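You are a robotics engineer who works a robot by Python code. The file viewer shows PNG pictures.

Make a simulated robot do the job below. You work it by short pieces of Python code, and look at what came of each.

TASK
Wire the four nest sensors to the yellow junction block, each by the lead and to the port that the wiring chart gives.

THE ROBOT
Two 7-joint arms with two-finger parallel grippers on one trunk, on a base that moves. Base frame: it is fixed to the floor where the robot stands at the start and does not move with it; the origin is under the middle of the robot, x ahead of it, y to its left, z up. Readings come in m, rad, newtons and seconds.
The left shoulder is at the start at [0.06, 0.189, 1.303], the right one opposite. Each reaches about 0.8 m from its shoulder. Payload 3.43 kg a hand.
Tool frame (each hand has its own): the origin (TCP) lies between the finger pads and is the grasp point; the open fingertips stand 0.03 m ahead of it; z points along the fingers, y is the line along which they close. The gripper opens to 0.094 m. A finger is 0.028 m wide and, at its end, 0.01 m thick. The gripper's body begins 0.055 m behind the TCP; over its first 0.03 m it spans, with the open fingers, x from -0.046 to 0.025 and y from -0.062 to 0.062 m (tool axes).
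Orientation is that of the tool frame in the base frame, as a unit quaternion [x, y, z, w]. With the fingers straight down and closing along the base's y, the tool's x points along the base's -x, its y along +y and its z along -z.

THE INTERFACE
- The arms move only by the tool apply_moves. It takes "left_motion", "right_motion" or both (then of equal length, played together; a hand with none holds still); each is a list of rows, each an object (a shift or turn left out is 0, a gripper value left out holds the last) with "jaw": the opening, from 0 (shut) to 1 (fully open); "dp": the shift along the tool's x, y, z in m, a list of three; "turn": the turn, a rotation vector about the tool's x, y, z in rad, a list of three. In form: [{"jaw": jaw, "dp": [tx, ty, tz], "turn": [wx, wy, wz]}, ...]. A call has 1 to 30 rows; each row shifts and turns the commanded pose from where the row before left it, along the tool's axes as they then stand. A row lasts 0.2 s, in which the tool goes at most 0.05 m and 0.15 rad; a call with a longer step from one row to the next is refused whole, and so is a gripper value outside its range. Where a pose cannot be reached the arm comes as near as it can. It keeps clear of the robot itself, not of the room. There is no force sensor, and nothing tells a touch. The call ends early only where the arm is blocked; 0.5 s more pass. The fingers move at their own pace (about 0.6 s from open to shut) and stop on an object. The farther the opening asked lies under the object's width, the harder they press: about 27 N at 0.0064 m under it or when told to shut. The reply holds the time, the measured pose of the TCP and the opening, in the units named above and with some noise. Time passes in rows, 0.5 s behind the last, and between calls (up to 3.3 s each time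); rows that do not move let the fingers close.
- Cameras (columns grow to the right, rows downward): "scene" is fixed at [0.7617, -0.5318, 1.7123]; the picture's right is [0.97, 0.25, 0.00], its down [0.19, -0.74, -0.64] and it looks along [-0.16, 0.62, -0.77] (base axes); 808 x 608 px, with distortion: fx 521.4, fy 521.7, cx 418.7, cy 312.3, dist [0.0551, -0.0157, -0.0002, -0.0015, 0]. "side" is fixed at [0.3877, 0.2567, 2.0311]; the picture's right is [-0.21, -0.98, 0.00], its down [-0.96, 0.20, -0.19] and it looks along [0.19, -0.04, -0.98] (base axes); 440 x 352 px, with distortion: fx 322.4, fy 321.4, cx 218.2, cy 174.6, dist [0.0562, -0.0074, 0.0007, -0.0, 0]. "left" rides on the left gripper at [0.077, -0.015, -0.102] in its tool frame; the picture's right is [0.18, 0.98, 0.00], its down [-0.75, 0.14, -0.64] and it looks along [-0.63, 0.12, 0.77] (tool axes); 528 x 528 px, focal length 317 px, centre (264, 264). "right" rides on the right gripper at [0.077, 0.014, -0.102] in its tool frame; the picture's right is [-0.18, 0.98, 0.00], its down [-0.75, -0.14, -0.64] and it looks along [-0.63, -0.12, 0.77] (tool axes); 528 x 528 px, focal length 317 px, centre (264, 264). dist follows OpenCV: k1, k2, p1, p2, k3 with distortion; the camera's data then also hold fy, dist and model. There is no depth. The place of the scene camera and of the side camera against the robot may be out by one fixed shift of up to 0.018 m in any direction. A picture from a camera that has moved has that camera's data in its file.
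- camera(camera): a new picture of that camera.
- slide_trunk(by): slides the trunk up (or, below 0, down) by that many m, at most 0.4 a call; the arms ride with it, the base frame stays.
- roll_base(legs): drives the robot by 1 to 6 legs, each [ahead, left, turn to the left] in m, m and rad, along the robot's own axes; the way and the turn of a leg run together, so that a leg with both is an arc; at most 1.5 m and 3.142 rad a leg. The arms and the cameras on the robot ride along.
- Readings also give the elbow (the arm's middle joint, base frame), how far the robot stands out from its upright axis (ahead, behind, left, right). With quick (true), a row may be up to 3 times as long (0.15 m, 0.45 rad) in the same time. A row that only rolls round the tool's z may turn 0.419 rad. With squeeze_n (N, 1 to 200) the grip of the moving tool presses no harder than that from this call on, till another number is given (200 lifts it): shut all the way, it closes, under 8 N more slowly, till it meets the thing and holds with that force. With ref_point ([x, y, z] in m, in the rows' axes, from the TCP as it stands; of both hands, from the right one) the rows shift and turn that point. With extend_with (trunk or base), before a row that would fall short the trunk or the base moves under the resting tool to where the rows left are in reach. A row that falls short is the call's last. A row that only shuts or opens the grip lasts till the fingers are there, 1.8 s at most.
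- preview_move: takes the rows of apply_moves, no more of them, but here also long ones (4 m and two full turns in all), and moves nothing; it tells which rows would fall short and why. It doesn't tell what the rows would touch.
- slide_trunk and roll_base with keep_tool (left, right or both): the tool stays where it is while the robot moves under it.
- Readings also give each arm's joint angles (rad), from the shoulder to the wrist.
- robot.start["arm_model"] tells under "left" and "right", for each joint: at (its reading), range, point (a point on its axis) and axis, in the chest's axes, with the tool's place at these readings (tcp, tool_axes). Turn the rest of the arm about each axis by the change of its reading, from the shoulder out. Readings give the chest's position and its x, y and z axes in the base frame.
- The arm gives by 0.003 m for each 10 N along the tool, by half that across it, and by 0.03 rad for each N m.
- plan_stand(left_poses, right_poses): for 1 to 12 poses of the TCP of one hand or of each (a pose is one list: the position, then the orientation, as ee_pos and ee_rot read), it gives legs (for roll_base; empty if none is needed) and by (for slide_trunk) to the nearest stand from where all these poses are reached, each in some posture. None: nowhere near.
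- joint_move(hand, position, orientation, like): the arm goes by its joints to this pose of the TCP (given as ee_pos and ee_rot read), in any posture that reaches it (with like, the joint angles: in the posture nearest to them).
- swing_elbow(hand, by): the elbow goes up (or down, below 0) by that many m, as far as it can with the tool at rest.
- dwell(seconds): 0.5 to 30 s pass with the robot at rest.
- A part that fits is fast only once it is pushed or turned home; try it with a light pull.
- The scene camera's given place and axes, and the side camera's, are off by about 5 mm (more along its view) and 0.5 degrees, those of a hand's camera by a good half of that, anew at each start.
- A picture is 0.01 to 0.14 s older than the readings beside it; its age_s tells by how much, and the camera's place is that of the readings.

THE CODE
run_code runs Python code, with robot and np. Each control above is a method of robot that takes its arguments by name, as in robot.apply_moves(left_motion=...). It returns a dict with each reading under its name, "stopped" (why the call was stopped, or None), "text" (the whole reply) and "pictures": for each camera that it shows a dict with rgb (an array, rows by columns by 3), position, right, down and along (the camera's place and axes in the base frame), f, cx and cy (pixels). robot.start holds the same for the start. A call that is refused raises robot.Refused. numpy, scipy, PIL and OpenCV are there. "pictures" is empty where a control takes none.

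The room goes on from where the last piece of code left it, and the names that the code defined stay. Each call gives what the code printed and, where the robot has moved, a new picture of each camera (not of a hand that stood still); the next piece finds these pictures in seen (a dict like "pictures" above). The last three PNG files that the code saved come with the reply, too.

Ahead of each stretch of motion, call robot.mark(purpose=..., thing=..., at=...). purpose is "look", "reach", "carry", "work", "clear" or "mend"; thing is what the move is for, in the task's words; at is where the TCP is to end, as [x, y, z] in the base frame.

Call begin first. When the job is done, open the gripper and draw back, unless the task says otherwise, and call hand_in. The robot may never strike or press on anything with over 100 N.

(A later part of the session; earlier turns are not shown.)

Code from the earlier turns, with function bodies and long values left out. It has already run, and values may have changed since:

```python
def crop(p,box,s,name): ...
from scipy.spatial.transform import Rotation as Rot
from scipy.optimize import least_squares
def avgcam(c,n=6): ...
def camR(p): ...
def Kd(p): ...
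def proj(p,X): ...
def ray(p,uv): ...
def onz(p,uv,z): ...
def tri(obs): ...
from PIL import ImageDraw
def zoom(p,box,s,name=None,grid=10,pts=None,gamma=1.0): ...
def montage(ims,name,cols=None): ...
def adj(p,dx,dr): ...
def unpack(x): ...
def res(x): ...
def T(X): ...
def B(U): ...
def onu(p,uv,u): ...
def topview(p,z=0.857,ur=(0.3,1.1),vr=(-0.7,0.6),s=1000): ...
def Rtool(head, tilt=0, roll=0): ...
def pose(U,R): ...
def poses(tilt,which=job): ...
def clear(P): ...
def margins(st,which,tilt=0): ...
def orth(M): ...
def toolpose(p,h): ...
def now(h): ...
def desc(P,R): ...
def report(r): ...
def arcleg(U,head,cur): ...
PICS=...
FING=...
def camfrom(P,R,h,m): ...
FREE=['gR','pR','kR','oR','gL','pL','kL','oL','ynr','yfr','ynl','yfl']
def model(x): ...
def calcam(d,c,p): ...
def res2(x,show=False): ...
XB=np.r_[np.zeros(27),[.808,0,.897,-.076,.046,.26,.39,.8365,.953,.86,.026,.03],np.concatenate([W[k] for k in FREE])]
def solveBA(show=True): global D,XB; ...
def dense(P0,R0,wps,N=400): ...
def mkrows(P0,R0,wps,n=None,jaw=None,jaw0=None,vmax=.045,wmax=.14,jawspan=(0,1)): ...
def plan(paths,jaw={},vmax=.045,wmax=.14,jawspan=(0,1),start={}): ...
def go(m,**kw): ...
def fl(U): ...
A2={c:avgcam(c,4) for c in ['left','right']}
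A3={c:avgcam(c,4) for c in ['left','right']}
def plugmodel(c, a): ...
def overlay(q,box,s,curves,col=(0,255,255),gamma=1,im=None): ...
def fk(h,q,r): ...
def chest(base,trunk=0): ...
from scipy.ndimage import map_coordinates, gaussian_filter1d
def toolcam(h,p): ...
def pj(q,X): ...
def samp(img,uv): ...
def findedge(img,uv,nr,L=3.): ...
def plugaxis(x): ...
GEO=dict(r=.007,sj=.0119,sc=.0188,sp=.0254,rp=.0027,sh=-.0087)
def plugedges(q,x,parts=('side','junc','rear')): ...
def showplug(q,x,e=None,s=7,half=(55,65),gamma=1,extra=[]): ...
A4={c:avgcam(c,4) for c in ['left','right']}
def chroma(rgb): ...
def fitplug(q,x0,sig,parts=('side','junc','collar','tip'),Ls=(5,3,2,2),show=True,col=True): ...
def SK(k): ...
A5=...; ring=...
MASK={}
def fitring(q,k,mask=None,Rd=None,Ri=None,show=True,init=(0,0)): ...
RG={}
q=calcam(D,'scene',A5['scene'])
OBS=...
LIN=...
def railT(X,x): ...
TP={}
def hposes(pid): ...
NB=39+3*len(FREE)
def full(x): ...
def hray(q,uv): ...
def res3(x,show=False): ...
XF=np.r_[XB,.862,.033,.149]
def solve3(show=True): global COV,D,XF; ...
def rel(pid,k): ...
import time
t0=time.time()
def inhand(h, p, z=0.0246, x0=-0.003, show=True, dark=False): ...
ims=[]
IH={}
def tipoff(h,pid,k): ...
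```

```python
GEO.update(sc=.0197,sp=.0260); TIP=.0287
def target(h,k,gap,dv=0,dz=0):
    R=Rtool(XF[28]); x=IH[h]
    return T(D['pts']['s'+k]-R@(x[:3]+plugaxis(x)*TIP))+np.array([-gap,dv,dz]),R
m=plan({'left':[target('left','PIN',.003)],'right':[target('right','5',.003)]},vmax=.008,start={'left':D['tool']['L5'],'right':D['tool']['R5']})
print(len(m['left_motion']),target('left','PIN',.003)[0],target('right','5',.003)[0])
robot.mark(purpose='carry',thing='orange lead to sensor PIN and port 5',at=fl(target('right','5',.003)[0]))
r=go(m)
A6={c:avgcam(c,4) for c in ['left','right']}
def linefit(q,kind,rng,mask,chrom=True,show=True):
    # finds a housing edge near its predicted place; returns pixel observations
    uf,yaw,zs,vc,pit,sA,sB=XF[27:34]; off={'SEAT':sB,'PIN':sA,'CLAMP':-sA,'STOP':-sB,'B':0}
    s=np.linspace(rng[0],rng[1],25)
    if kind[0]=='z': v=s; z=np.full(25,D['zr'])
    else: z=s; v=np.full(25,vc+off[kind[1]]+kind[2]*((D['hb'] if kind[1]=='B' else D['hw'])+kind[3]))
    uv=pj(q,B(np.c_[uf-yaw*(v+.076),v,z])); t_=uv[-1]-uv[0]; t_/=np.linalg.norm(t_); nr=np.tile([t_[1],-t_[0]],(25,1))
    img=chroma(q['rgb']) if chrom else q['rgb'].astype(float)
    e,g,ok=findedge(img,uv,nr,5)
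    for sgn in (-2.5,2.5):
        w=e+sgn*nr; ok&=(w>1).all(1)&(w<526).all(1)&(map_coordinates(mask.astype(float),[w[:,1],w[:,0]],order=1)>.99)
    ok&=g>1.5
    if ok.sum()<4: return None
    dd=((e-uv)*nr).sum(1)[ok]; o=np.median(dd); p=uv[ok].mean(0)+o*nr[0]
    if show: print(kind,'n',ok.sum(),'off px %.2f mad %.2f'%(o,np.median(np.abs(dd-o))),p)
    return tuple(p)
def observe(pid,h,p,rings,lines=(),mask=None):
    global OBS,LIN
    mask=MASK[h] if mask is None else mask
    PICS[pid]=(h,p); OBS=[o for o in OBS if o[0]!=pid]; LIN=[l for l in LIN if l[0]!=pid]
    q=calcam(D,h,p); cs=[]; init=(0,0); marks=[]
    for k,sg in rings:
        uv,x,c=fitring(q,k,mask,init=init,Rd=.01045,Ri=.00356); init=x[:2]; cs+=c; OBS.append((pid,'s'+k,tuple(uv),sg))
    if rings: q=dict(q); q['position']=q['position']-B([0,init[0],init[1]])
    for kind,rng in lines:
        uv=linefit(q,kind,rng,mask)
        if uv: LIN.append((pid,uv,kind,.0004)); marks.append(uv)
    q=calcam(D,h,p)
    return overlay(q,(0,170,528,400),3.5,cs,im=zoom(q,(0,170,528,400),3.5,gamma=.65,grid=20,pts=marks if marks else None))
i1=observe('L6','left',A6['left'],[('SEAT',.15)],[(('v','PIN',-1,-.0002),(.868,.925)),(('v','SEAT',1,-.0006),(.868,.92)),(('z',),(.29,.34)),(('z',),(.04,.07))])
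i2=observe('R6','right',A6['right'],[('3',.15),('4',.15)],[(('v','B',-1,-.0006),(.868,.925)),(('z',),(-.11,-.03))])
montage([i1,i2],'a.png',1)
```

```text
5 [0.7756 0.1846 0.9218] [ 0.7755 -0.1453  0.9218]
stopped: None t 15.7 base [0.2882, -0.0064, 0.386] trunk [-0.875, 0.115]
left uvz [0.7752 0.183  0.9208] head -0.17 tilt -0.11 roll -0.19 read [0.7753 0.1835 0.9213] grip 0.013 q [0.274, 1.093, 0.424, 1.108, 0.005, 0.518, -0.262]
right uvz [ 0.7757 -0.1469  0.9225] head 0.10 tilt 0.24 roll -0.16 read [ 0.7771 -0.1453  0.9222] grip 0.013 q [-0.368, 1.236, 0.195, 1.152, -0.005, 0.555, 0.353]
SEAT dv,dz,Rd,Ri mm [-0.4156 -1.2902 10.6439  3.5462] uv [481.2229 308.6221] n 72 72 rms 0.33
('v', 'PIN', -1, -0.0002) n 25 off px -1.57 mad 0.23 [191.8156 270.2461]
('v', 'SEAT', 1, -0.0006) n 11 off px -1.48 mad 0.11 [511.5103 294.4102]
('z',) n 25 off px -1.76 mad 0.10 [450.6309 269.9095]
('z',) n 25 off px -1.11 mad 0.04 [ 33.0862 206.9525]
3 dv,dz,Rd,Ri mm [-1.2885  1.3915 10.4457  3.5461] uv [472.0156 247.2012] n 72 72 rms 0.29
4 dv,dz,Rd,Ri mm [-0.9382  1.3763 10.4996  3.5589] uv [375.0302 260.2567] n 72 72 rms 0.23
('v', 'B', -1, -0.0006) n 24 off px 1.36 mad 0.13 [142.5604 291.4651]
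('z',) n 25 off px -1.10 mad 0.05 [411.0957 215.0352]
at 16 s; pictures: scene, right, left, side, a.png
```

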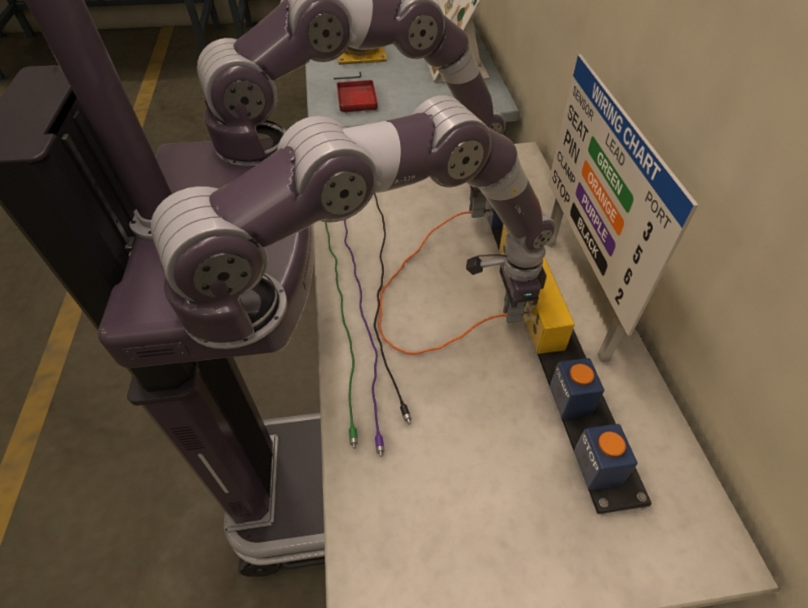

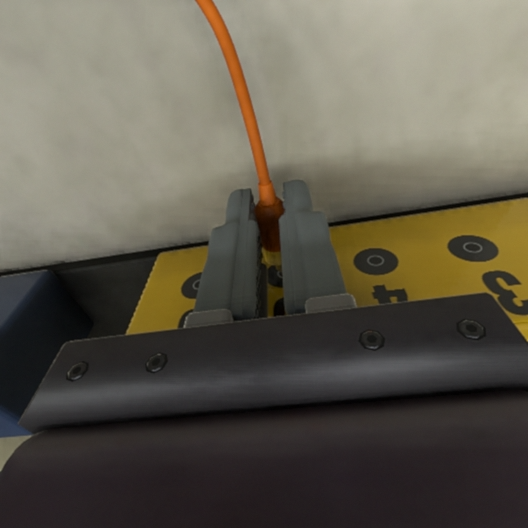

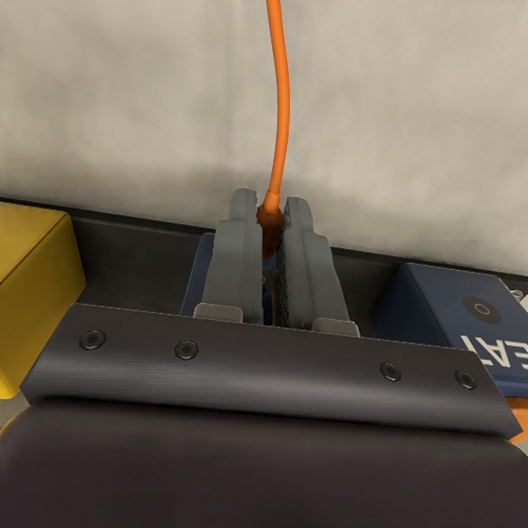

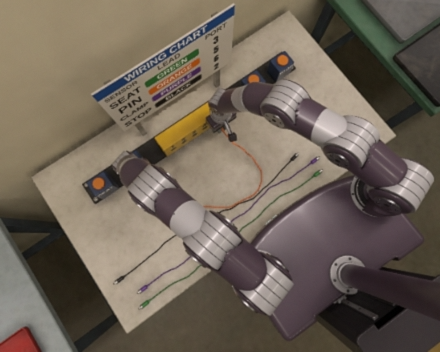

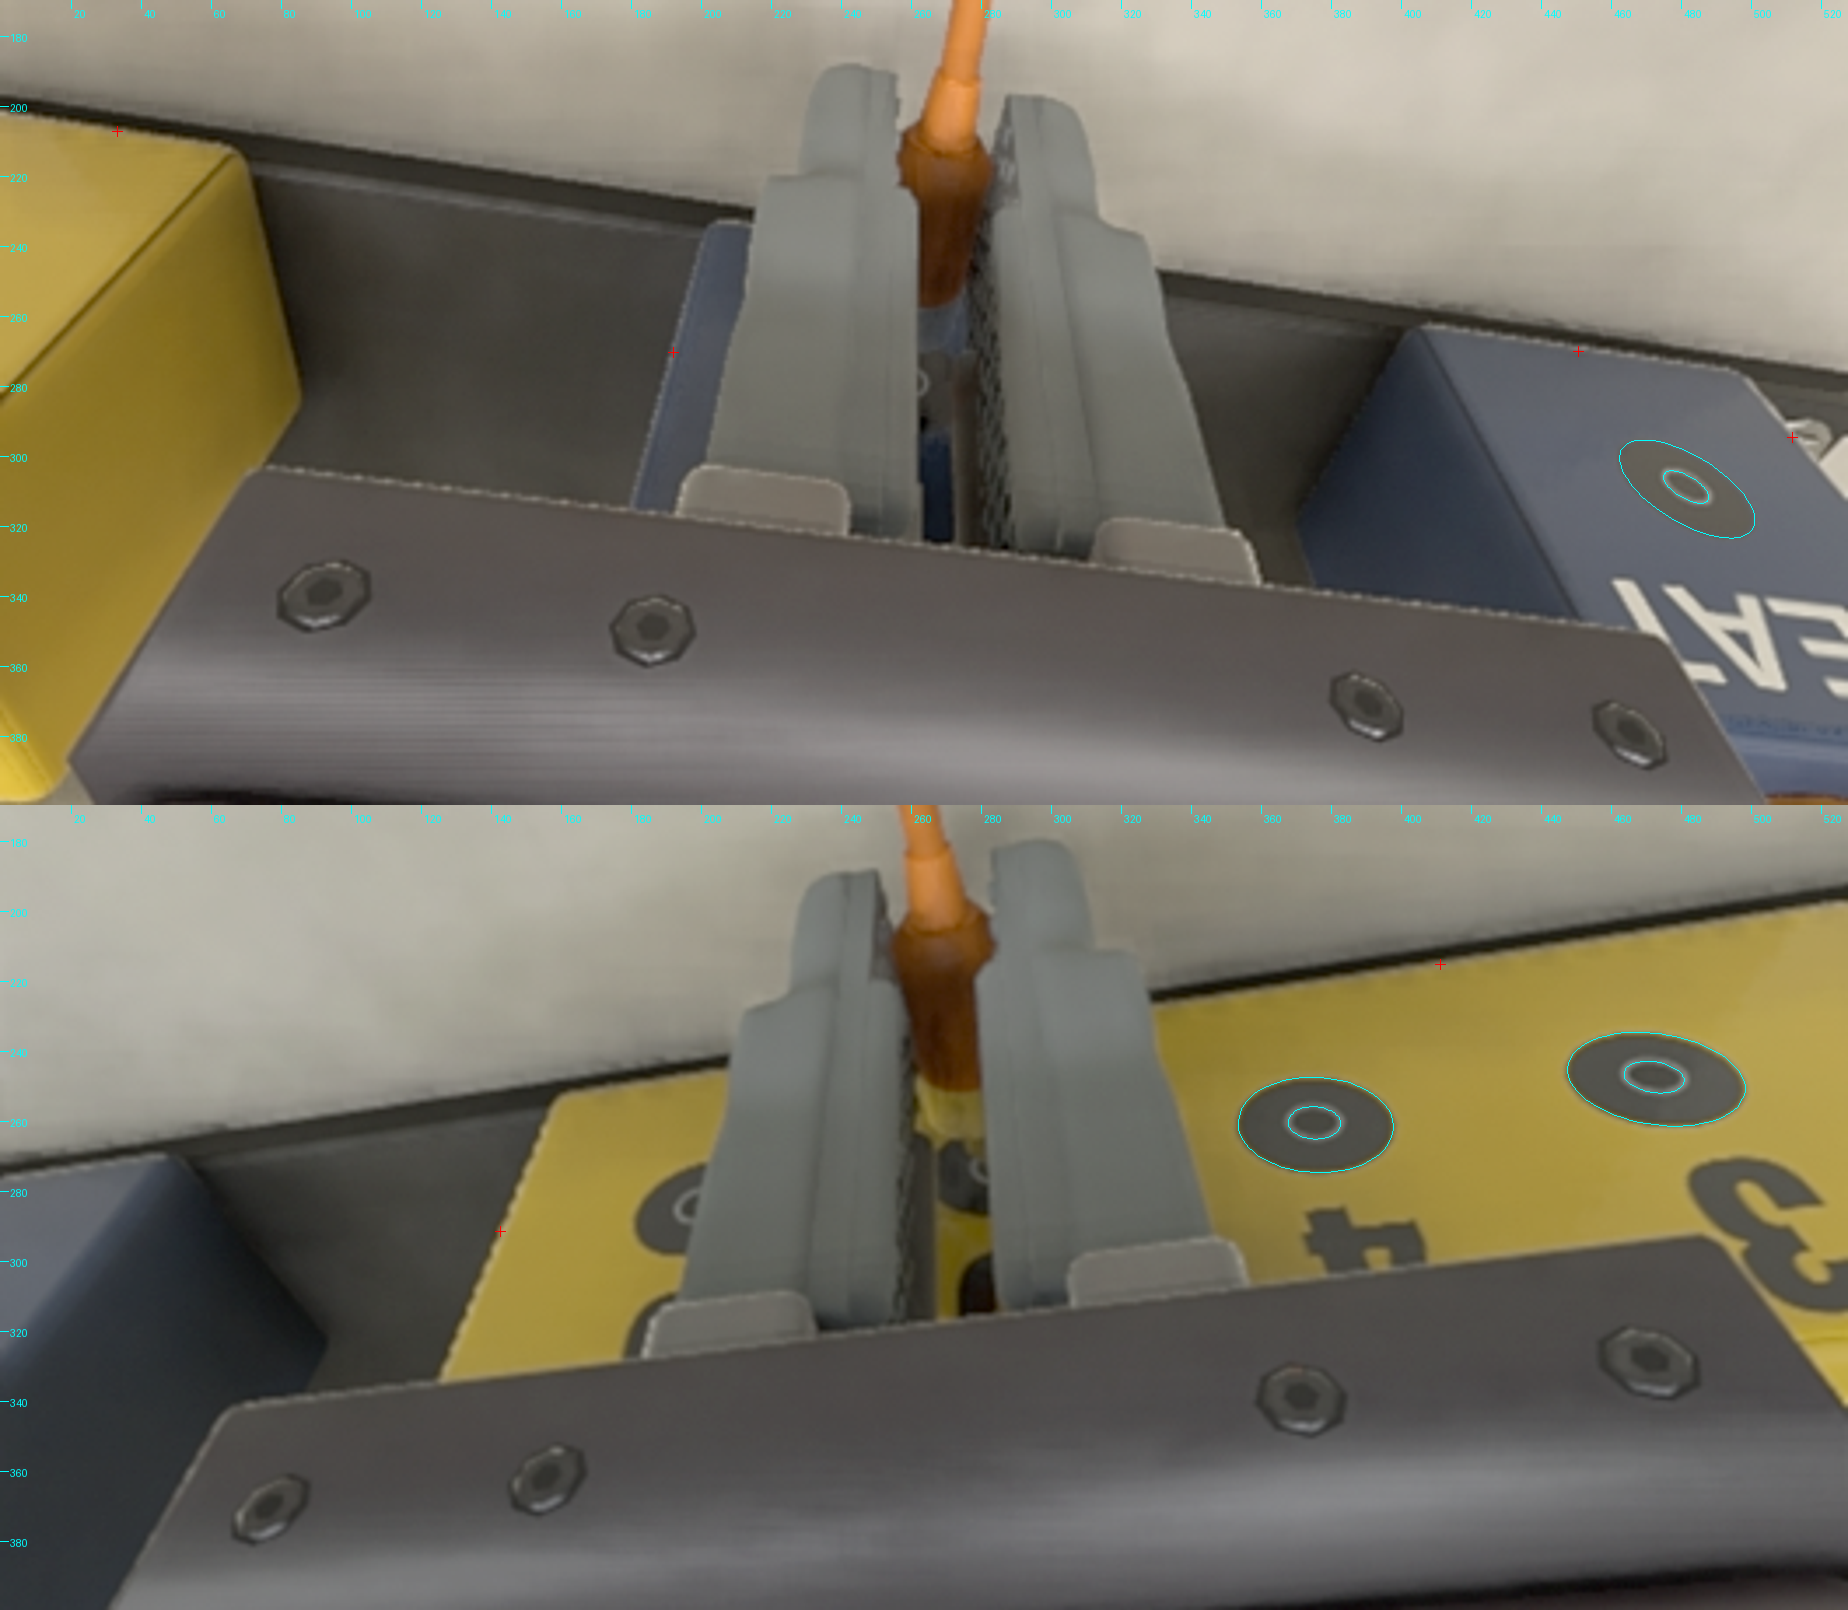

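```python
observe('L5','left',A5['left'],[('SEAT',.15)],[(('v','PIN',-1,-.0002),(.868,.925)),(('v','SEAT',1,-.0006),(.868,.92)),(('z',),(.29,.34)),(('z',),(.04,.07))])
observe('R5','right',A5['right'],[('3',.15),('4',.15),('5',.4)],[(('v','B',-1,-.0006),(.868,.925)),(('z',),(-.11,-.03))])
observe('R6','right',A6['right'],[('3',.15),('4',.15),('6',.4)],[(('v','B',-1,-.0006),(.868,.925)),(('z',),(-.11,-.03))])
solve3()
def tipoff(h,pid,k):
    P,R=D['tool'][pid]; x=IH[h]; tip=P+R@(x[:3]+plugaxis(x)*TIP)
    o=railT(D['pts']['s'+k],XF)-railT(tip,XF); print(h,'socket',k,'minus tip, mm (u,v,z):',o*1000,'|',desc(P,R)); return o
def gapview(h,pid,k,s=11):
    q=dict(D['cam'][pid]); q['rgb']=PICS[pid][1]['rgb']; P,R=D['tool'][pid]; x=IH[h]
    box=(232,235,304,305)
    im=overlay(q,box,s,[ring(k,.01045),ring(k,.00356)],gamma=.5)
    d=ImageDraw.Draw(im)
    for p in (plugedges(toolcam(h,q),x,('junc','collar','tip'))[0]-box[:2]+.5)*s: d.ellipse([p[0]-1.5,p[1]-1.5,p[0]+1.5,p[1]+1.5],fill=(255,0,255))
    return im
oL=tipoff('left','L6','PIN'); oR=tipoff('right','R6','5')
montage([gapview('left','L6','PIN'),gapview('right','R6','5')],'a.png')
```

```text
SEAT dv,dz,Rd,Ri mm [-0.23   -0.0607 10.5721  3.5158] uv [450.699  330.1757] n 66 72 rms 0.27
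('v', 'PIN', -1, -0.0002) n 18 off px -0.29 mad 0.17 [186.2592 284.9184]
('v', 'SEAT', 1, -0.0006) n 25 off px -1.09 mad 0.10 [494.4267 333.9675]
('z',) n 25 off px -1.61 mad 0.08 [426.0636 290.9941]
('z',) n 25 off px -0.59 mad 0.03 [ 34.9571 232.9874]
3 dv,dz,Rd,Ri mm [ 0.369   1.286  10.4232  3.5572] uv [454.1905 279.6447] n 62 72 rms 0.26
4 dv,dz,Rd,Ri mm [ 0.6404  1.1599 10.4097  3.5611] uv [365.5568 290.6287] n 41 72 rms 0.19
5 dv,dz,Rd,Ri mm [ 0.799   1.1704 10.435   3.567 ] uv [282.1694 301.1422] n 11 33 rms 0.18
('v', 'B', -1, -0.0006) n 16 off px 0.63 mad 0.05 [155.0675 304.3879]
('z',) n 24 off px -1.09 mad 0.05 [402.8621 244.5153]
3 dv,dz,Rd,Ri mm [-1.2885  1.3915 10.4457  3.5461] uv [472.0156 247.2012] n 72 72 rms 0.29
4 dv,dz,Rd,Ri mm [-0.9382  1.3763 10.4996  3.5589] uv [375.0302 260.2567] n 72 72 rms 0.23
6 dv,dz,Rd,Ri mm [-0.442   1.4622 10.4275  3.5725] uv [199.608  284.0156] n 32 25 rms 0.22
('v', 'B', -1, -0.0006) n 24 off px 0.64 mad 0.15 [142.6936 291.1822]
('z',) n 25 off px -1.04 mad 0.04 [412.0342 214.9222]
cost 27.8 284 150
left [ 0.0008 -0.0008  0.0022 -0.0004  0.0026 -0.0004]
right [-0.0026 -0.0037  0.0025  0.0019  0.0014 -0.0035]
uf,yaw,zs,vc,pit,sA,sB,ub,zb,zp,fw,fz
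 [ 0.8098  0.0031  0.8978 -0.0766  0.0459  0.2601  0.3919  0.8396  0.9506  0.8565  0.0259  0.0295] 
 [0.0006 0.0014 0.0012 0.0005 0.0002 0.0005 0.0008 0.0008 0.0014 0.0014 0.0003 0.0009] zr,hw,hb [0.8637 0.0319 0.1482]
left socket PIN minus tip, mm (u,v,z): [ 2.3644 -0.0859  0.9165] | uvz [0.7757 0.1838 0.9215] head -0.16 tilt -0.13 roll -0.16
right socket 5 minus tip, mm (u,v,z): [2.8343 1.0896 0.2199] | uvz [ 0.7751 -0.1465  0.922 ] head 0.11 tilt 0.25 roll -0.15
at 16 s; pictures: a.png
```

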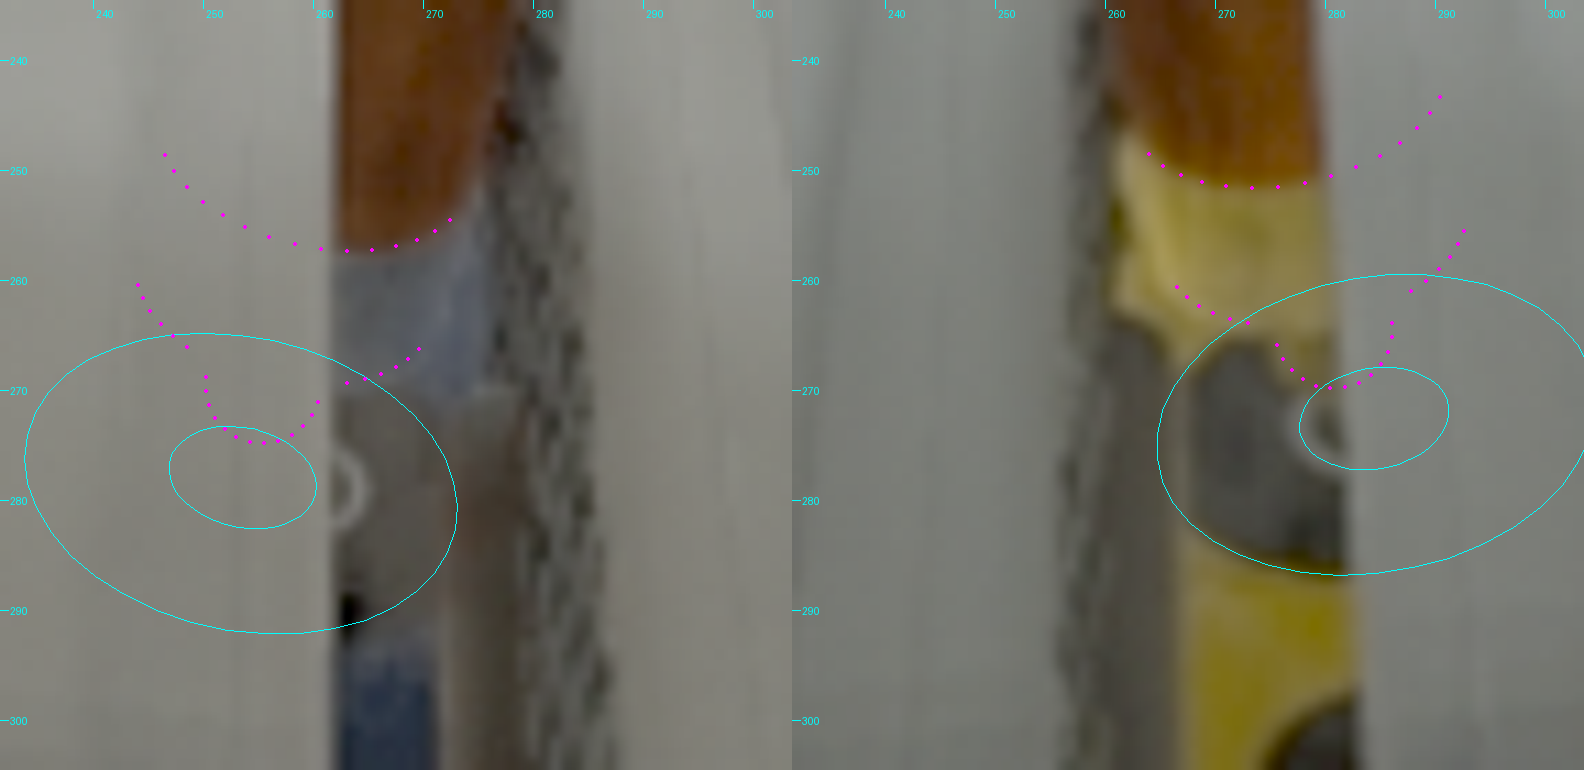

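```python
def shift(h,steps,R=None,jaw=None):
    # steps: list of rail-frame shifts in mm; tool assumed square to the rail
    R=Rtool(XF[28]) if R is None else R; Rr=Rot.from_euler('z',XF[28]).as_matrix()
    return [{'dp':[float(v) for v in R.T@Rr@B(np.array(s)/1000)]} for s in steps]
m={'left_motion':shift('left',[(.5,1.3,.7),(.8,.6,.3),(1.5,0,0),(1.5,0,0),(1.3,0,0)]),
   'right_motion':shift('right',[(.7,.6,.2),(1.0,.3,0),(1.5,0,0),(1.5,0,0),(1.3,0,0)])}
robot.mark(purpose='work',thing='orange plugs into sensor PIN and port 5',at=fl(target('right','5',-.009)[0]))
r=go(m)
A7={c:avgcam(c,4) for c in ['left','right']}
LL=[(('v','PIN',-1,-.0002),(.868,.925)),(('v','SEAT',1,-.0006),(.868,.92)),(('z',),(.29,.34)),(('z',),(.04,.07))]
i1=observe('L7','left',A7['left'],[('SEAT',.15)],LL)
i2=observe('R7','right',A7['right'],[('3',.15),('4',.15),('6',.4)],[(('v','B',-1,-.0006),(.868,.925)),(('z',),(-.11,-.03))])
OBS.append(('L6','sPIN',(257.4,278.3),.3))
def res3(x,show=False):
    d=full(x); r=list(d['shift']/.009)
    for c,s in [('scene',1),('side',1),('left',.55),('right',.55)]: r+=list(d[c][:3]/(.004*s))+list(d[c][3:]/(.006*s))
    for k,z in d['nz'].items(): r+=list(z[:3]/.0009)+list(z[3:]/.0015)
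    by={}
    for o in OBS: by.setdefault(o[0],[]).append(o)
    for k,os_ in by.items():
        X=np.array([d['pts'][o[1]] for o in os_]); q=d['cam'][k]
        uv=pj(q,X) if k in d['nz'] else np.atleast_2d(proj(q,X))
        e=(uv-np.array([o[2] for o in os_]))/np.array([o[3] for o in os_])[:,None]; r+=list(e.ravel())
        if show:
            for o,ee in zip(os_,e):
                if np.abs(ee).max()>2: print(k,o[1],ee*o[3])
    uf,yaw,zs,vc,pit,sA,sB=x[27:34]; off={'SEAT':sB,'PIN':sA,'CLAMP':-sA,'STOP':-sB,'B':0}
    for k,uv,kind,sg in LIN:
        o,v=hray(d['cam'][k],uv); a=railT(o,x); b=railT(o+v,x)-a; Pq=a+b*(uf-a[0])/b[0]
        if kind[0]=='z': e=Pq[2]-d['zr']
        else:
            al=np.arctan2(b[1]*kind[2],b[0]); so=-.005*(1-np.tan((np.pi/2-al)/2))
            e=Pq[1]-(vc+off[kind[1]]+kind[2]*((d['hb'] if kind[1]=='B' else d['hw'])+so))
        r.append(e/sg)
        if show and abs(e)>2*sg: print(k,kind,e)
    for k in FREE[:8]: r.append((d['pts'][k][2]-d['zp'])/.0003)
    for h in FING:
        q=camfrom(np.zeros(3),np.eye(3),h,d[h])
        e=pj(q,np.array([[a*d['fw']/2,b*.047,d['fz']] for (a,b),uv in FING[h]]))-np.array([uv for _,uv in FING[h]]); r+=list(e.ravel()/.8)
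    r.append((d['fz']-.03)/.001)
    return np.array(r)
solve3()
for h in ['left','right']: inhand(h,A7[h])
tipoff('left','L6','PIN'); tipoff('right','R6','5')
oL=tipoff('left','L7','PIN'); oR=tipoff('right','R7','5')
montage([gapview('left','L7','PIN'),gapview('right','R7','5')],'a.png')
```

```text
stopped: None t 17.0 base [0.2881, -0.0064, 0.386] trunk [-0.875, 0.115]
left uvz [0.7795 0.1841 0.9237] head -0.42 tilt -0.49 roll -0.40 read [0.7792 0.1853 0.9233] grip 0.013 q [0.278, 1.112, 0.407, 1.082, 0.009, 0.55, -0.271]
right uvz [ 0.78   -0.1449  0.9237] head 0.28 tilt -0.06 roll -0.10 read [ 0.7799 -0.1434  0.9221] grip 0.013 q [-0.367, 1.258, 0.18, 1.119, -0.003, 0.585, 0.347]
SEAT dv,dz,Rd,Ri mm [-2.6265  1.2959 10.4615  3.3987] uv [481.2483 302.8581] n 72 72 rms 0.34
('v', 'PIN', -1, -0.0002) n 25 off px 1.95 mad 0.23 [189.6354 263.3281]
('v', 'SEAT', 1, -0.0006) n 12 off px -0.93 mad 0.23 [511.7053 288.9833]
('z',) n 25 off px -0.84 mad 0.07 [452.5587 265.153 ]
('z',) n 22 off px 0.14 mad 0.05 [ 27.784  200.4963]
3 dv,dz,Rd,Ri mm [-0.4923  2.3453 10.3866  3.5113] uv [470.206  241.3092] n 72 72 rms 0.29
4 dv,dz,Rd,Ri mm [ 0.0336  2.3189 10.4467  3.5407] uv [372.357  254.5378] n 72 72 rms 0.25
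6 dv,dz,Rd,Ri mm [ 0.9271  2.3061 10.4366  3.565 ] uv [195.3045 278.5231] n 38 45 rms 0.27
('v', 'B', -1, -0.0006) n 25 off px 0.68 mad 0.19 [137.4239 286.7793]
('z',) n 25 off px 0.09 mad 0.04 [412.5765 209.4033]
cost 28.1 312 162
left [ 0.001  -0.001   0.0016 -0.0007  0.0024 -0.0011]
right [-0.0024 -0.0038  0.0023  0.0015  0.0001 -0.0039]
uf,yaw,zs,vc,pit,sA,sB,ub,zb,zp,fw,fz
 [ 0.8106  0.003   0.8978 -0.076   0.0461  0.2608  0.3918  0.8402  0.9508  0.8572  0.026   0.0292] 
 [0.0005 0.0013 0.0012 0.0004 0.0002 0.0004 0.0008 0.0008 0.0014 0.0014 0.0003 0.001 ] zr,hw,hb [0.8635 0.0348 0.1506]
left body centre in tool [-2.7755  0.     24.6   ] rms 0.09 5
right body centre in tool [-3.5168  0.     24.6   ] rms 0.04 6
left socket PIN minus tip, mm (u,v,z): [3.1134 2.0299 0.5193] | uvz [0.7757 0.1829 0.9219] head -0.18 tilt -0.12 roll -0.16
right socket 5 minus tip, mm (u,v,z): [3.1816 1.0996 0.1426] | uvz [ 0.7755 -0.1462  0.9221] head 0.11 tilt 0.25 roll -0.14
left socket PIN minus tip, mm (u,v,z): [ 0.126   0.3473 -1.1213] | uvz [0.7789 0.1848 0.9238] head -0.38 tilt -0.51 roll -0.40
right socket 5 minus tip, mm (u,v,z): [-0.488  -0.1888 -0.4011] | uvz [ 0.7793 -0.145   0.9228] head 0.29 tilt -0.05 roll -0.10
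at 17 s; pictures: scene, right, side, a.png
```

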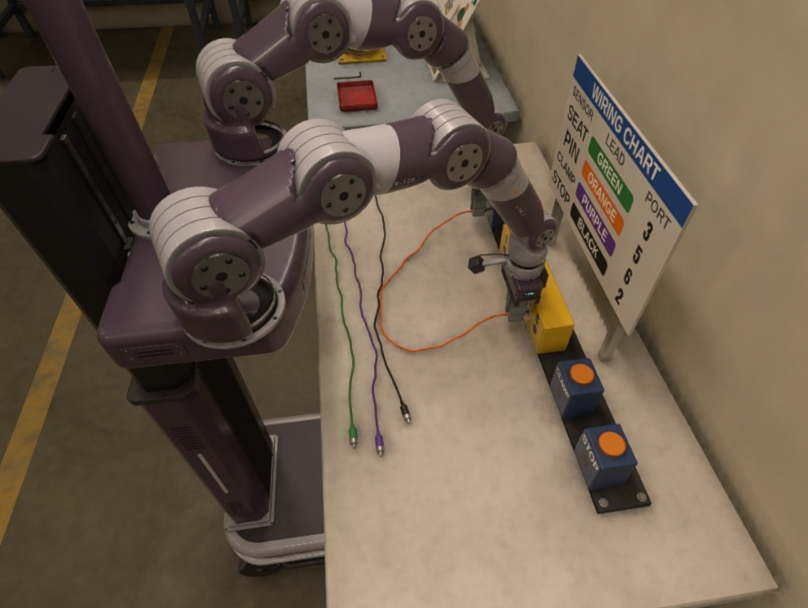

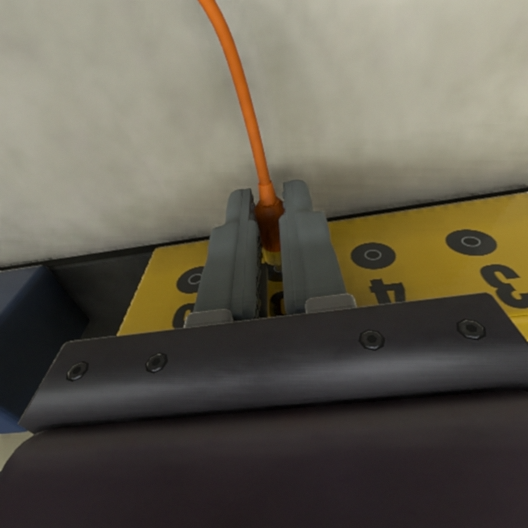

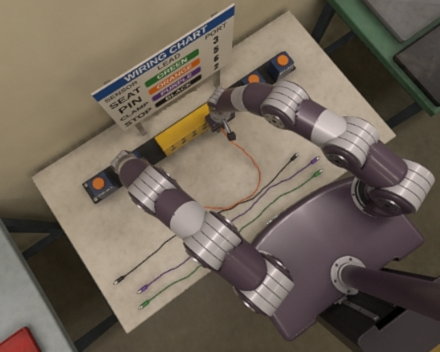

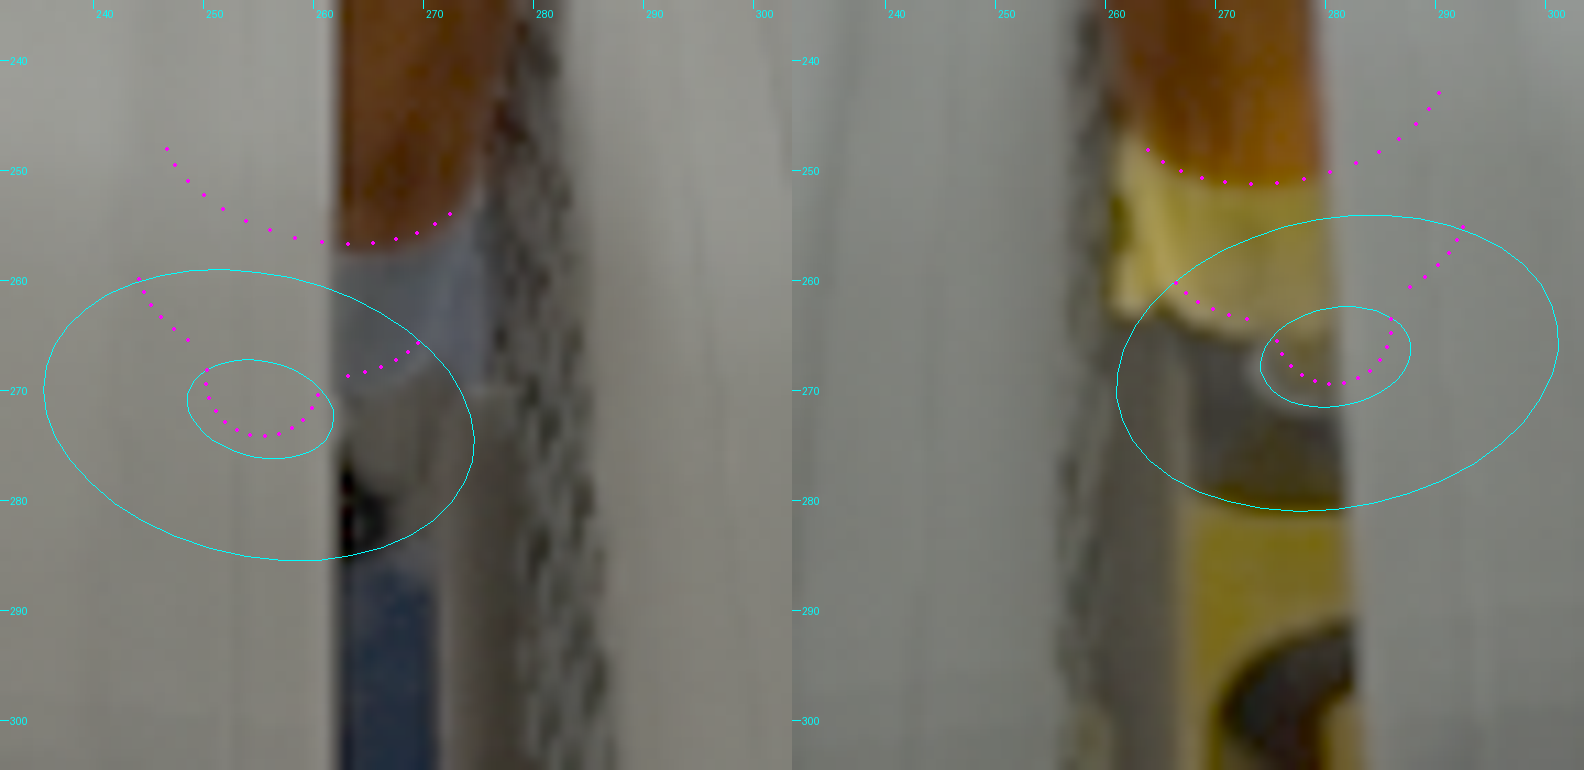

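```python
m={'left_motion':shift('left',[(.6,.3,-.9),(1.2,0,0),(1.2,0,0)]),
   'right_motion':shift('right',[(.6,-.2,-.6),(1.2,0,0),(1.2,0,0)])}
r=go(m)
A8={c:avgcam(c,4) for c in ['left','right']}
RL=[(('v','B',-1,-.0006),(.868,.925)),(('z',),(-.11,-.03))]
import io,contextlib
def quiet(f,*a,**k):
    with contextlib.redirect_stdout(io.StringIO()): return f(*a,**k)
def locate(pid):
    # pose of one picture with the scene model held fixed
    global D
    h,p=PICS[pid]; P0_,R0_=toolpose(p,h); x=XF
    uf,yaw,zs,vc,pit,sA,sB=x[27:34]; off={'SEAT':sB,'PIN':sA,'CLAMP':-sA,'STOP':-sB,'B':0}
    def mk(z):
        P=P0_+z[:3]; R=Rot.from_rotvec(z[3:]).as_matrix()@R0_; return P,R,camfrom(P,R,h,D[h])
    def f(z):
        P,R,q=mk(z); r=list(z[:3]/.0009)+list(z[3:]/.0015)
        for o in OBS:
            if o[0]==pid: r+=list((pj(q,D['pts'][o[1]])[0]-o[2])/o[3])
        for k,uv,kind,sg in LIN:
            if k!=pid: continue
            o,v=hray(q,uv); a=railT(o,x); b=railT(o+v,x)-a; Pq=a+b*(uf-a[0])/b[0]
            if kind[0]=='z': e=Pq[2]-D['zr']
            else:
                al=np.arctan2(b[1]*kind[2],b[0]); so=-.005*(1-np.tan((np.pi/2-al)/2))
                e=Pq[1]-(vc+off[kind[1]]+kind[2]*((D['hb'] if kind[1]=='B' else D['hw'])+so))
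            r.append(e/sg)
        return np.array(r)
    s=least_squares(f,np.zeros(6),x_scale=.001,loss='soft_l1',f_scale=2); P,R,q=mk(s.x); D['tool'][pid]=(P,R); D['cam'][pid]=q
    print(pid,'shift',s.x[:3]*1000,'cost %.1f'%s.cost,len(s.fun))
quiet(observe,'L8','left',A8['left'],[('SEAT',.15)],LL); quiet(observe,'R8','right',A8['right'],[('3',.15),('4',.15),('6',.4)],RL)
locate('L8');locate('R8')
for h in ['left','right']: IH[h]=inhand(h,A8[h])[0]
oL=tipoff('left','L8','PIN'); oR=tipoff('right','R8','5')
montage([gapview('left','L8','PIN'),gapview('right','R8','5')],'a.png')
```

```text
stopped: None t 17.8 base [0.2881, -0.0064, 0.386] trunk [-0.875, 0.115]
left uvz [0.7801 0.1846 0.9235] head -0.33 tilt -0.46 roll -0.36 read [0.778  0.1858 0.9237] grip 0.013 q [0.274, 1.124, 0.398, 1.07, 0.009, 0.56, -0.269]
right uvz [ 0.7817 -0.1467  0.9234] head 0.38 tilt -0.32 roll -0.12 read [ 0.7821 -0.1443  0.922 ] grip 0.013 q [-0.361, 1.278, 0.168, 1.094, 0.002, 0.609, 0.335]
L8 shift [0.1834 0.2031 0.2289] cost 0.8 12
R8 shift [-0.673   1.5279 -0.5068] cost 2.2 14
left body centre in tool [-2.793  0.    24.6  ] rms 0.09 5
right body centre in tool [-3.4812  0.     24.6   ] rms 0.05 6
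left socket PIN minus tip, mm (u,v,z): [-1.7514  0.4146 -1.0796] | uvz [0.7803 0.1847 0.9237] head -0.34 tilt -0.48 roll -0.35
right socket 5 minus tip, mm (u,v,z): [-2.904  -0.207  -0.3297] | uvz [ 0.7817 -0.1451  0.9229] head 0.42 tilt -0.31 roll -0.12
at 18 s; pictures: scene, side, a.png
```

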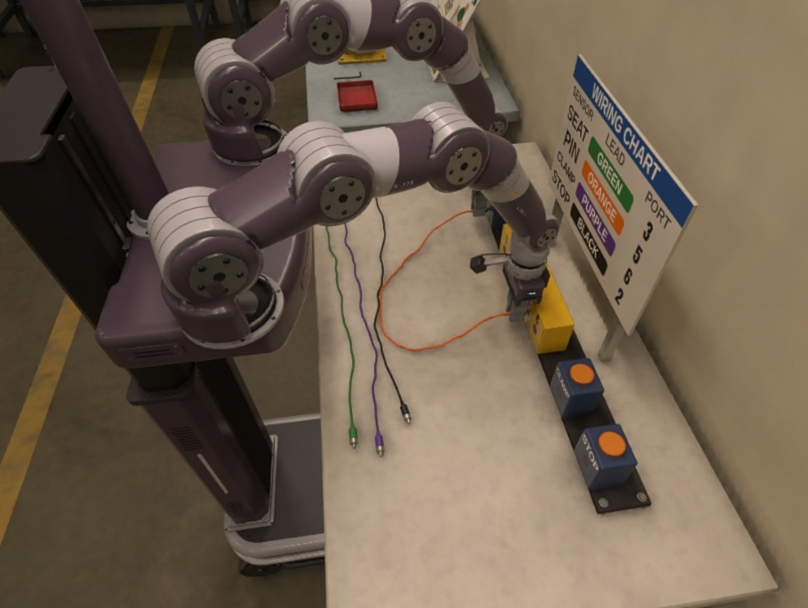

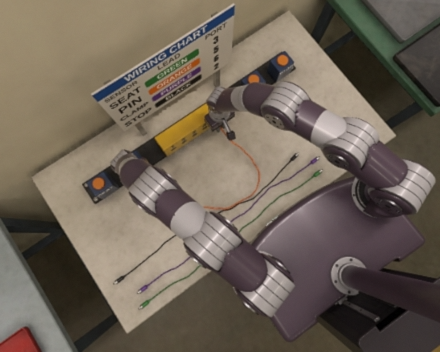

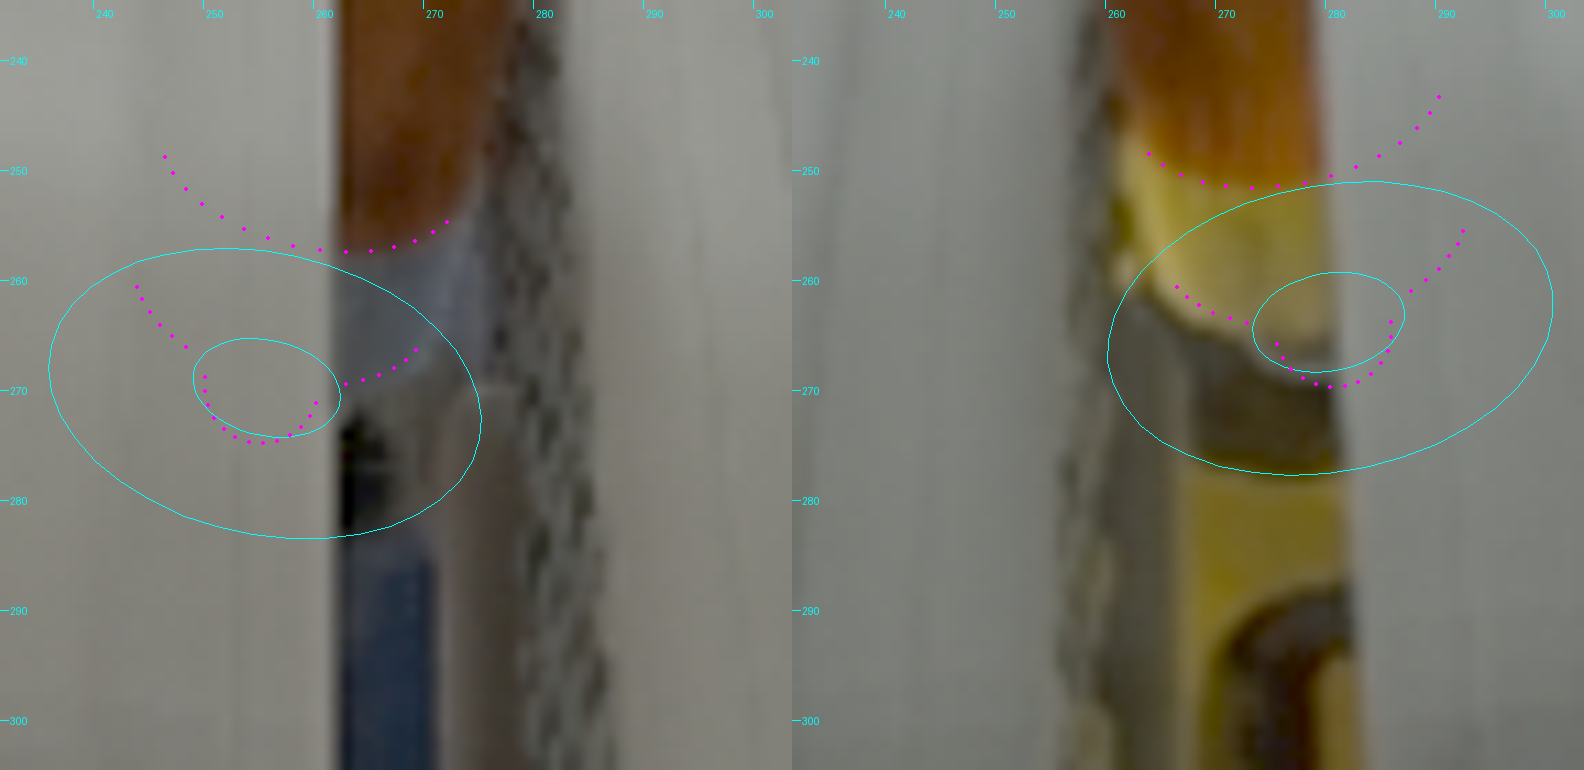

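```python
m={'left_motion':shift('left',[(1.5,.2,-.3),(2,0,0),(2,0,0),(2,0,0),(1.0,0,0)]),
   'right_motion':shift('right',[(1.3,0,-.2),(1.8,0,0),(1.8,0,0),(1.8,0,0),(.8,0,0)])}
r=go(m)
def check(tag,spec,view=True):
    ims=[];out={}
    for h,(k,rings,lines) in spec.items():
        p=avgcam(h,3); pid=h[0].upper()+tag
        quiet(observe,pid,h,p,rings,lines); locate(pid); IH[h]=inhand(h,p,z=IH[h][2],x0=IH[h][0])[0]
        out[h]=tipoff(h,pid,k); ims.append(gapview(h,pid,k))
    if view: montage(ims,'a.png')
    return out
SPO={'left':('PIN',[('SEAT',.15)],LL),'right':('5',[('3',.15),('4',.15),('6',.4)],RL)}
o=check('9',SPO)
```

```text
stopped: None t 19.0 base [0.2881, -0.0064, 0.386] trunk [-0.875, 0.115]
left uvz [0.7864 0.186  0.9236] head -0.32 tilt -0.77 roll -0.46 read [0.7857 0.1859 0.9257] grip 0.013 q [0.271, 1.152, 0.375, 1.035, 0.005, 0.597, -0.262]
right uvz [ 0.7858 -0.1447  0.9225] head 0.47 tilt -0.54 roll -0.08 read [ 0.7867 -0.1452  0.9225] grip 0.013 q [-0.36, 1.3, 0.152, 1.061, 0.003, 0.637, 0.332]
L9 shift [-0.057  -1.2086  0.3304] cost 3.5 12
left body centre in tool [-2.8462  0.     24.6   ] rms 0.14 5
left socket PIN minus tip, mm (u,v,z): [-7.2063  0.231  -1.0524] | uvz [0.7858 0.1849 0.9239] head -0.36 tilt -0.82 roll -0.42
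R9 shift [ 0.5255 -0.2116  0.4061] cost 0.7 14
right body centre in tool [-3.4372  0.     24.6   ] rms 0.13 6
right socket 5 minus tip, mm (u,v,z): [-7.3128 -0.206  -0.2199] | uvz [ 0.7862 -0.1451  0.9229] head 0.47 tilt -0.53 roll -0.10
at 19 s; pictures: scene, right, left, side, a.png
```

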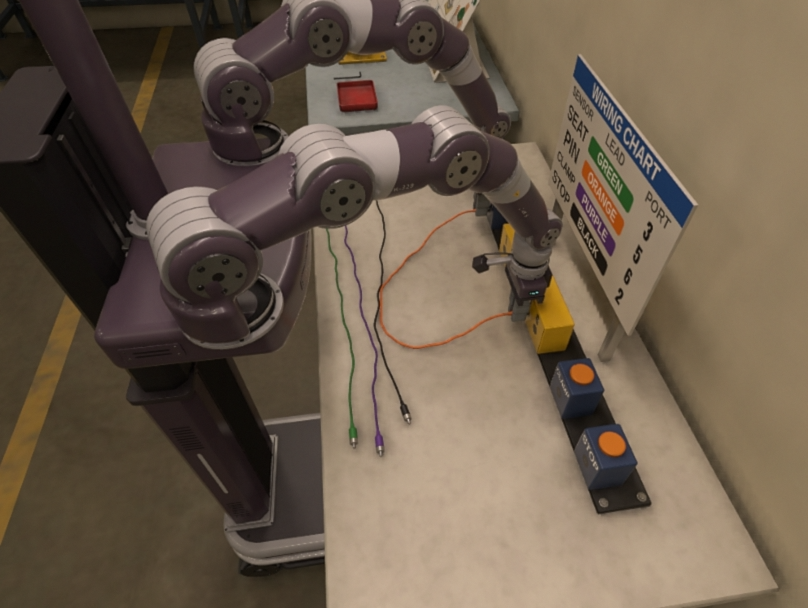

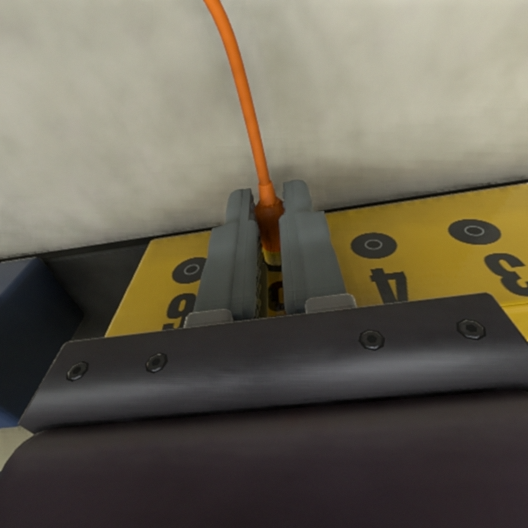

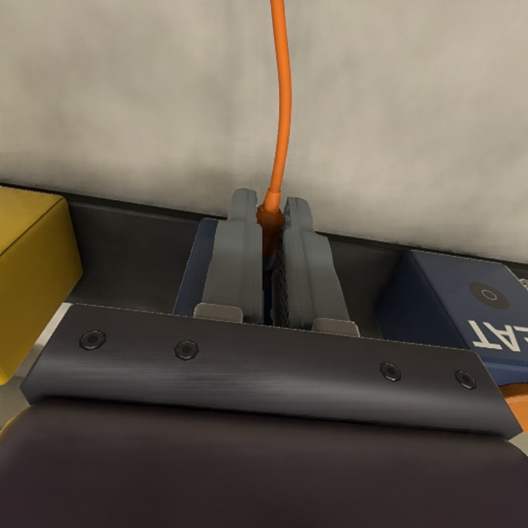

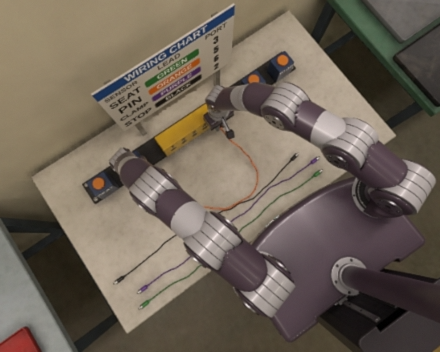

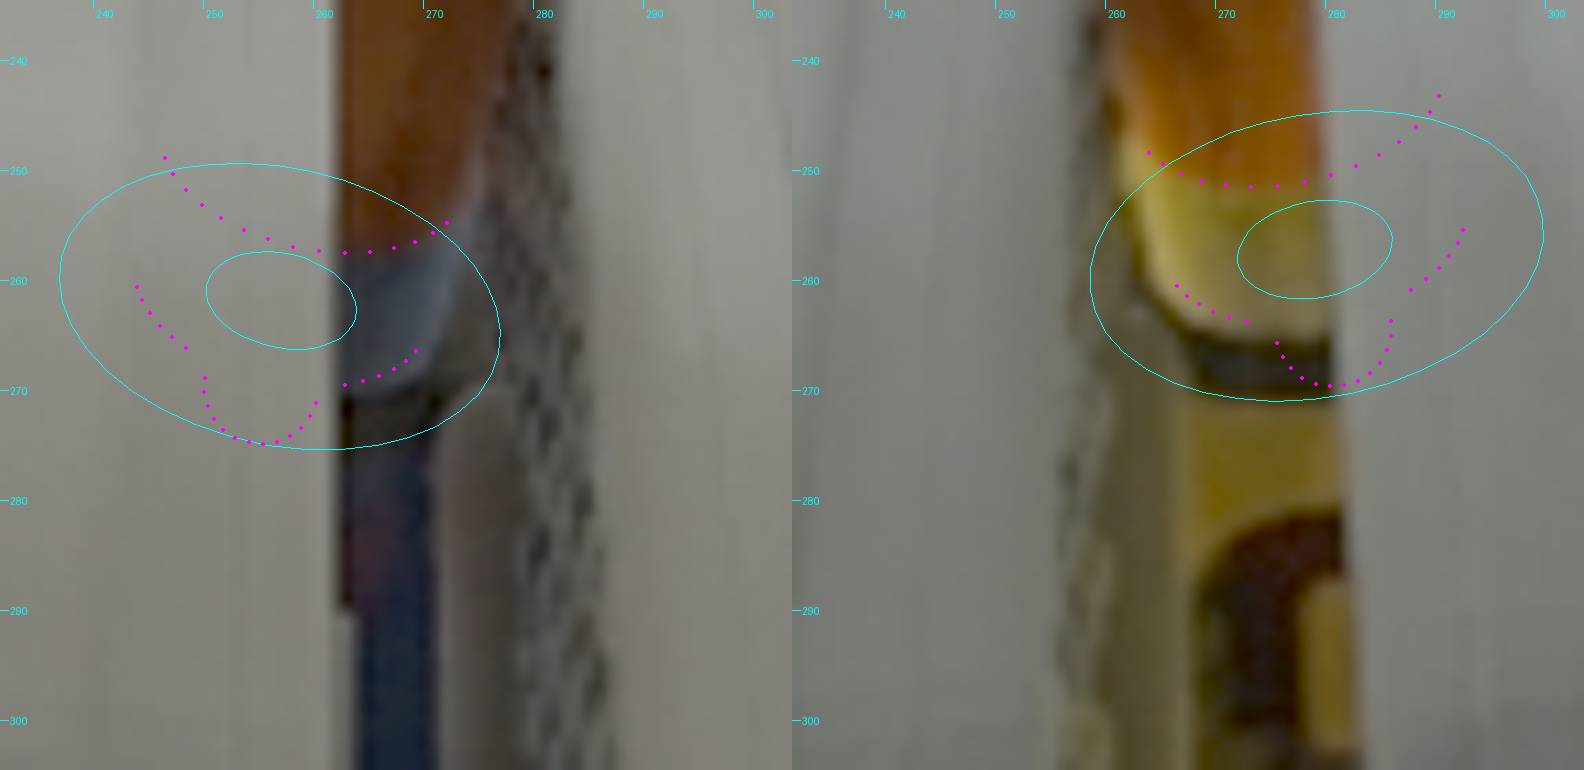

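```python
m={'left_motion':shift('left',[(1.3,0,0),(1.2,0,0),(0,0,0)]),'right_motion':shift('right',[(1.3,0,0),(1.2,0,0),(0,0,0)])}
r=go(m); print(r['text'])
o=check('10',SPO)
```

```text
stopped: None t 19.6 base [0.2881, -0.0064, 0.386] trunk [-0.875, 0.115]
left uvz [0.7854 0.1845 0.9242] head -0.20 tilt -1.34 roll -0.55 read [0.786  0.1858 0.9259] grip 0.013 q [0.269, 1.168, 0.365, 1.019, 0.002, 0.618, -0.253]
right uvz [ 0.7879 -0.1453  0.9234] head 0.46 tilt -0.53 roll -0.23 read [ 0.7879 -0.1437  0.9228] grip 0.013 q [-0.356, 1.314, 0.145, 1.044, 0.003, 0.653, 0.33]
time_s: 19.6
left_ee_pos: [0.6484, 0.4815, 0.9259]
left_ee_rot: [-0.201, 0.979, -0.007, -0.01]
left_grip_width: 0.013
left_joint angles: [0.269, 1.168, 0.365, 1.019, 0.002, 0.618, -0.253]
left_elbow: [0.5151, 0.3766, 1.3322]
right_ee_pos: [0.7805, 0.1797, 0.9228]
right_ee_rot: [-0.206, 0.979, -0.002, -0.004]
right_grip_width: 0.013
right_joint angles: [-0.356, 1.314, 0.145, 1.044, 0.003, 0.653, 0.33]
right_elbow: [0.6482, 0.0516, 1.323]
left joints allow a turn about the tool's z of: [2.618, -3.142]
right joints allow a turn about the tool's z of: [2.618, -3.316]
trunk travel left (down, up): [-0.875, 0.115]
robot x, y, heading: [0.2881, -0.0064, 0.386]
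stands out: [0.582, 0.254, 0.366, 0.272]
chest position: [0.2826, -0.0106, 1.2994]
chest axes: [[0.9253, 0.3792, 0.0028], [-0.3792, 0.9253, -0.0006], [-0.0028, -0.0005, 1.0]]
L10 shift [0.4302 0.4184 0.3651] cost 2.4 12
left body centre in tool [-2.8621  0.     24.6   ] rms 0.12 5
left socket PIN minus tip, mm (u,v,z): [-7.1028  0.4528 -1.4181] | uvz [0.786  0.1847 0.9246] head -0.25 tilt -1.37 roll -0.50
R10 shift [-0.4745  0.1206 -0.4898] cost 0.6 14
right body centre in tool [-3.4208  0.     24.6   ] rms 0.12 6
right socket 5 minus tip, mm (u,v,z): [-8.5634 -0.2089 -0.2783] | uvz [ 0.7875 -0.145   0.923 ] head 0.43 tilt -0.53 roll -0.21
at 20 s; pictures: scene, side, a.png
```

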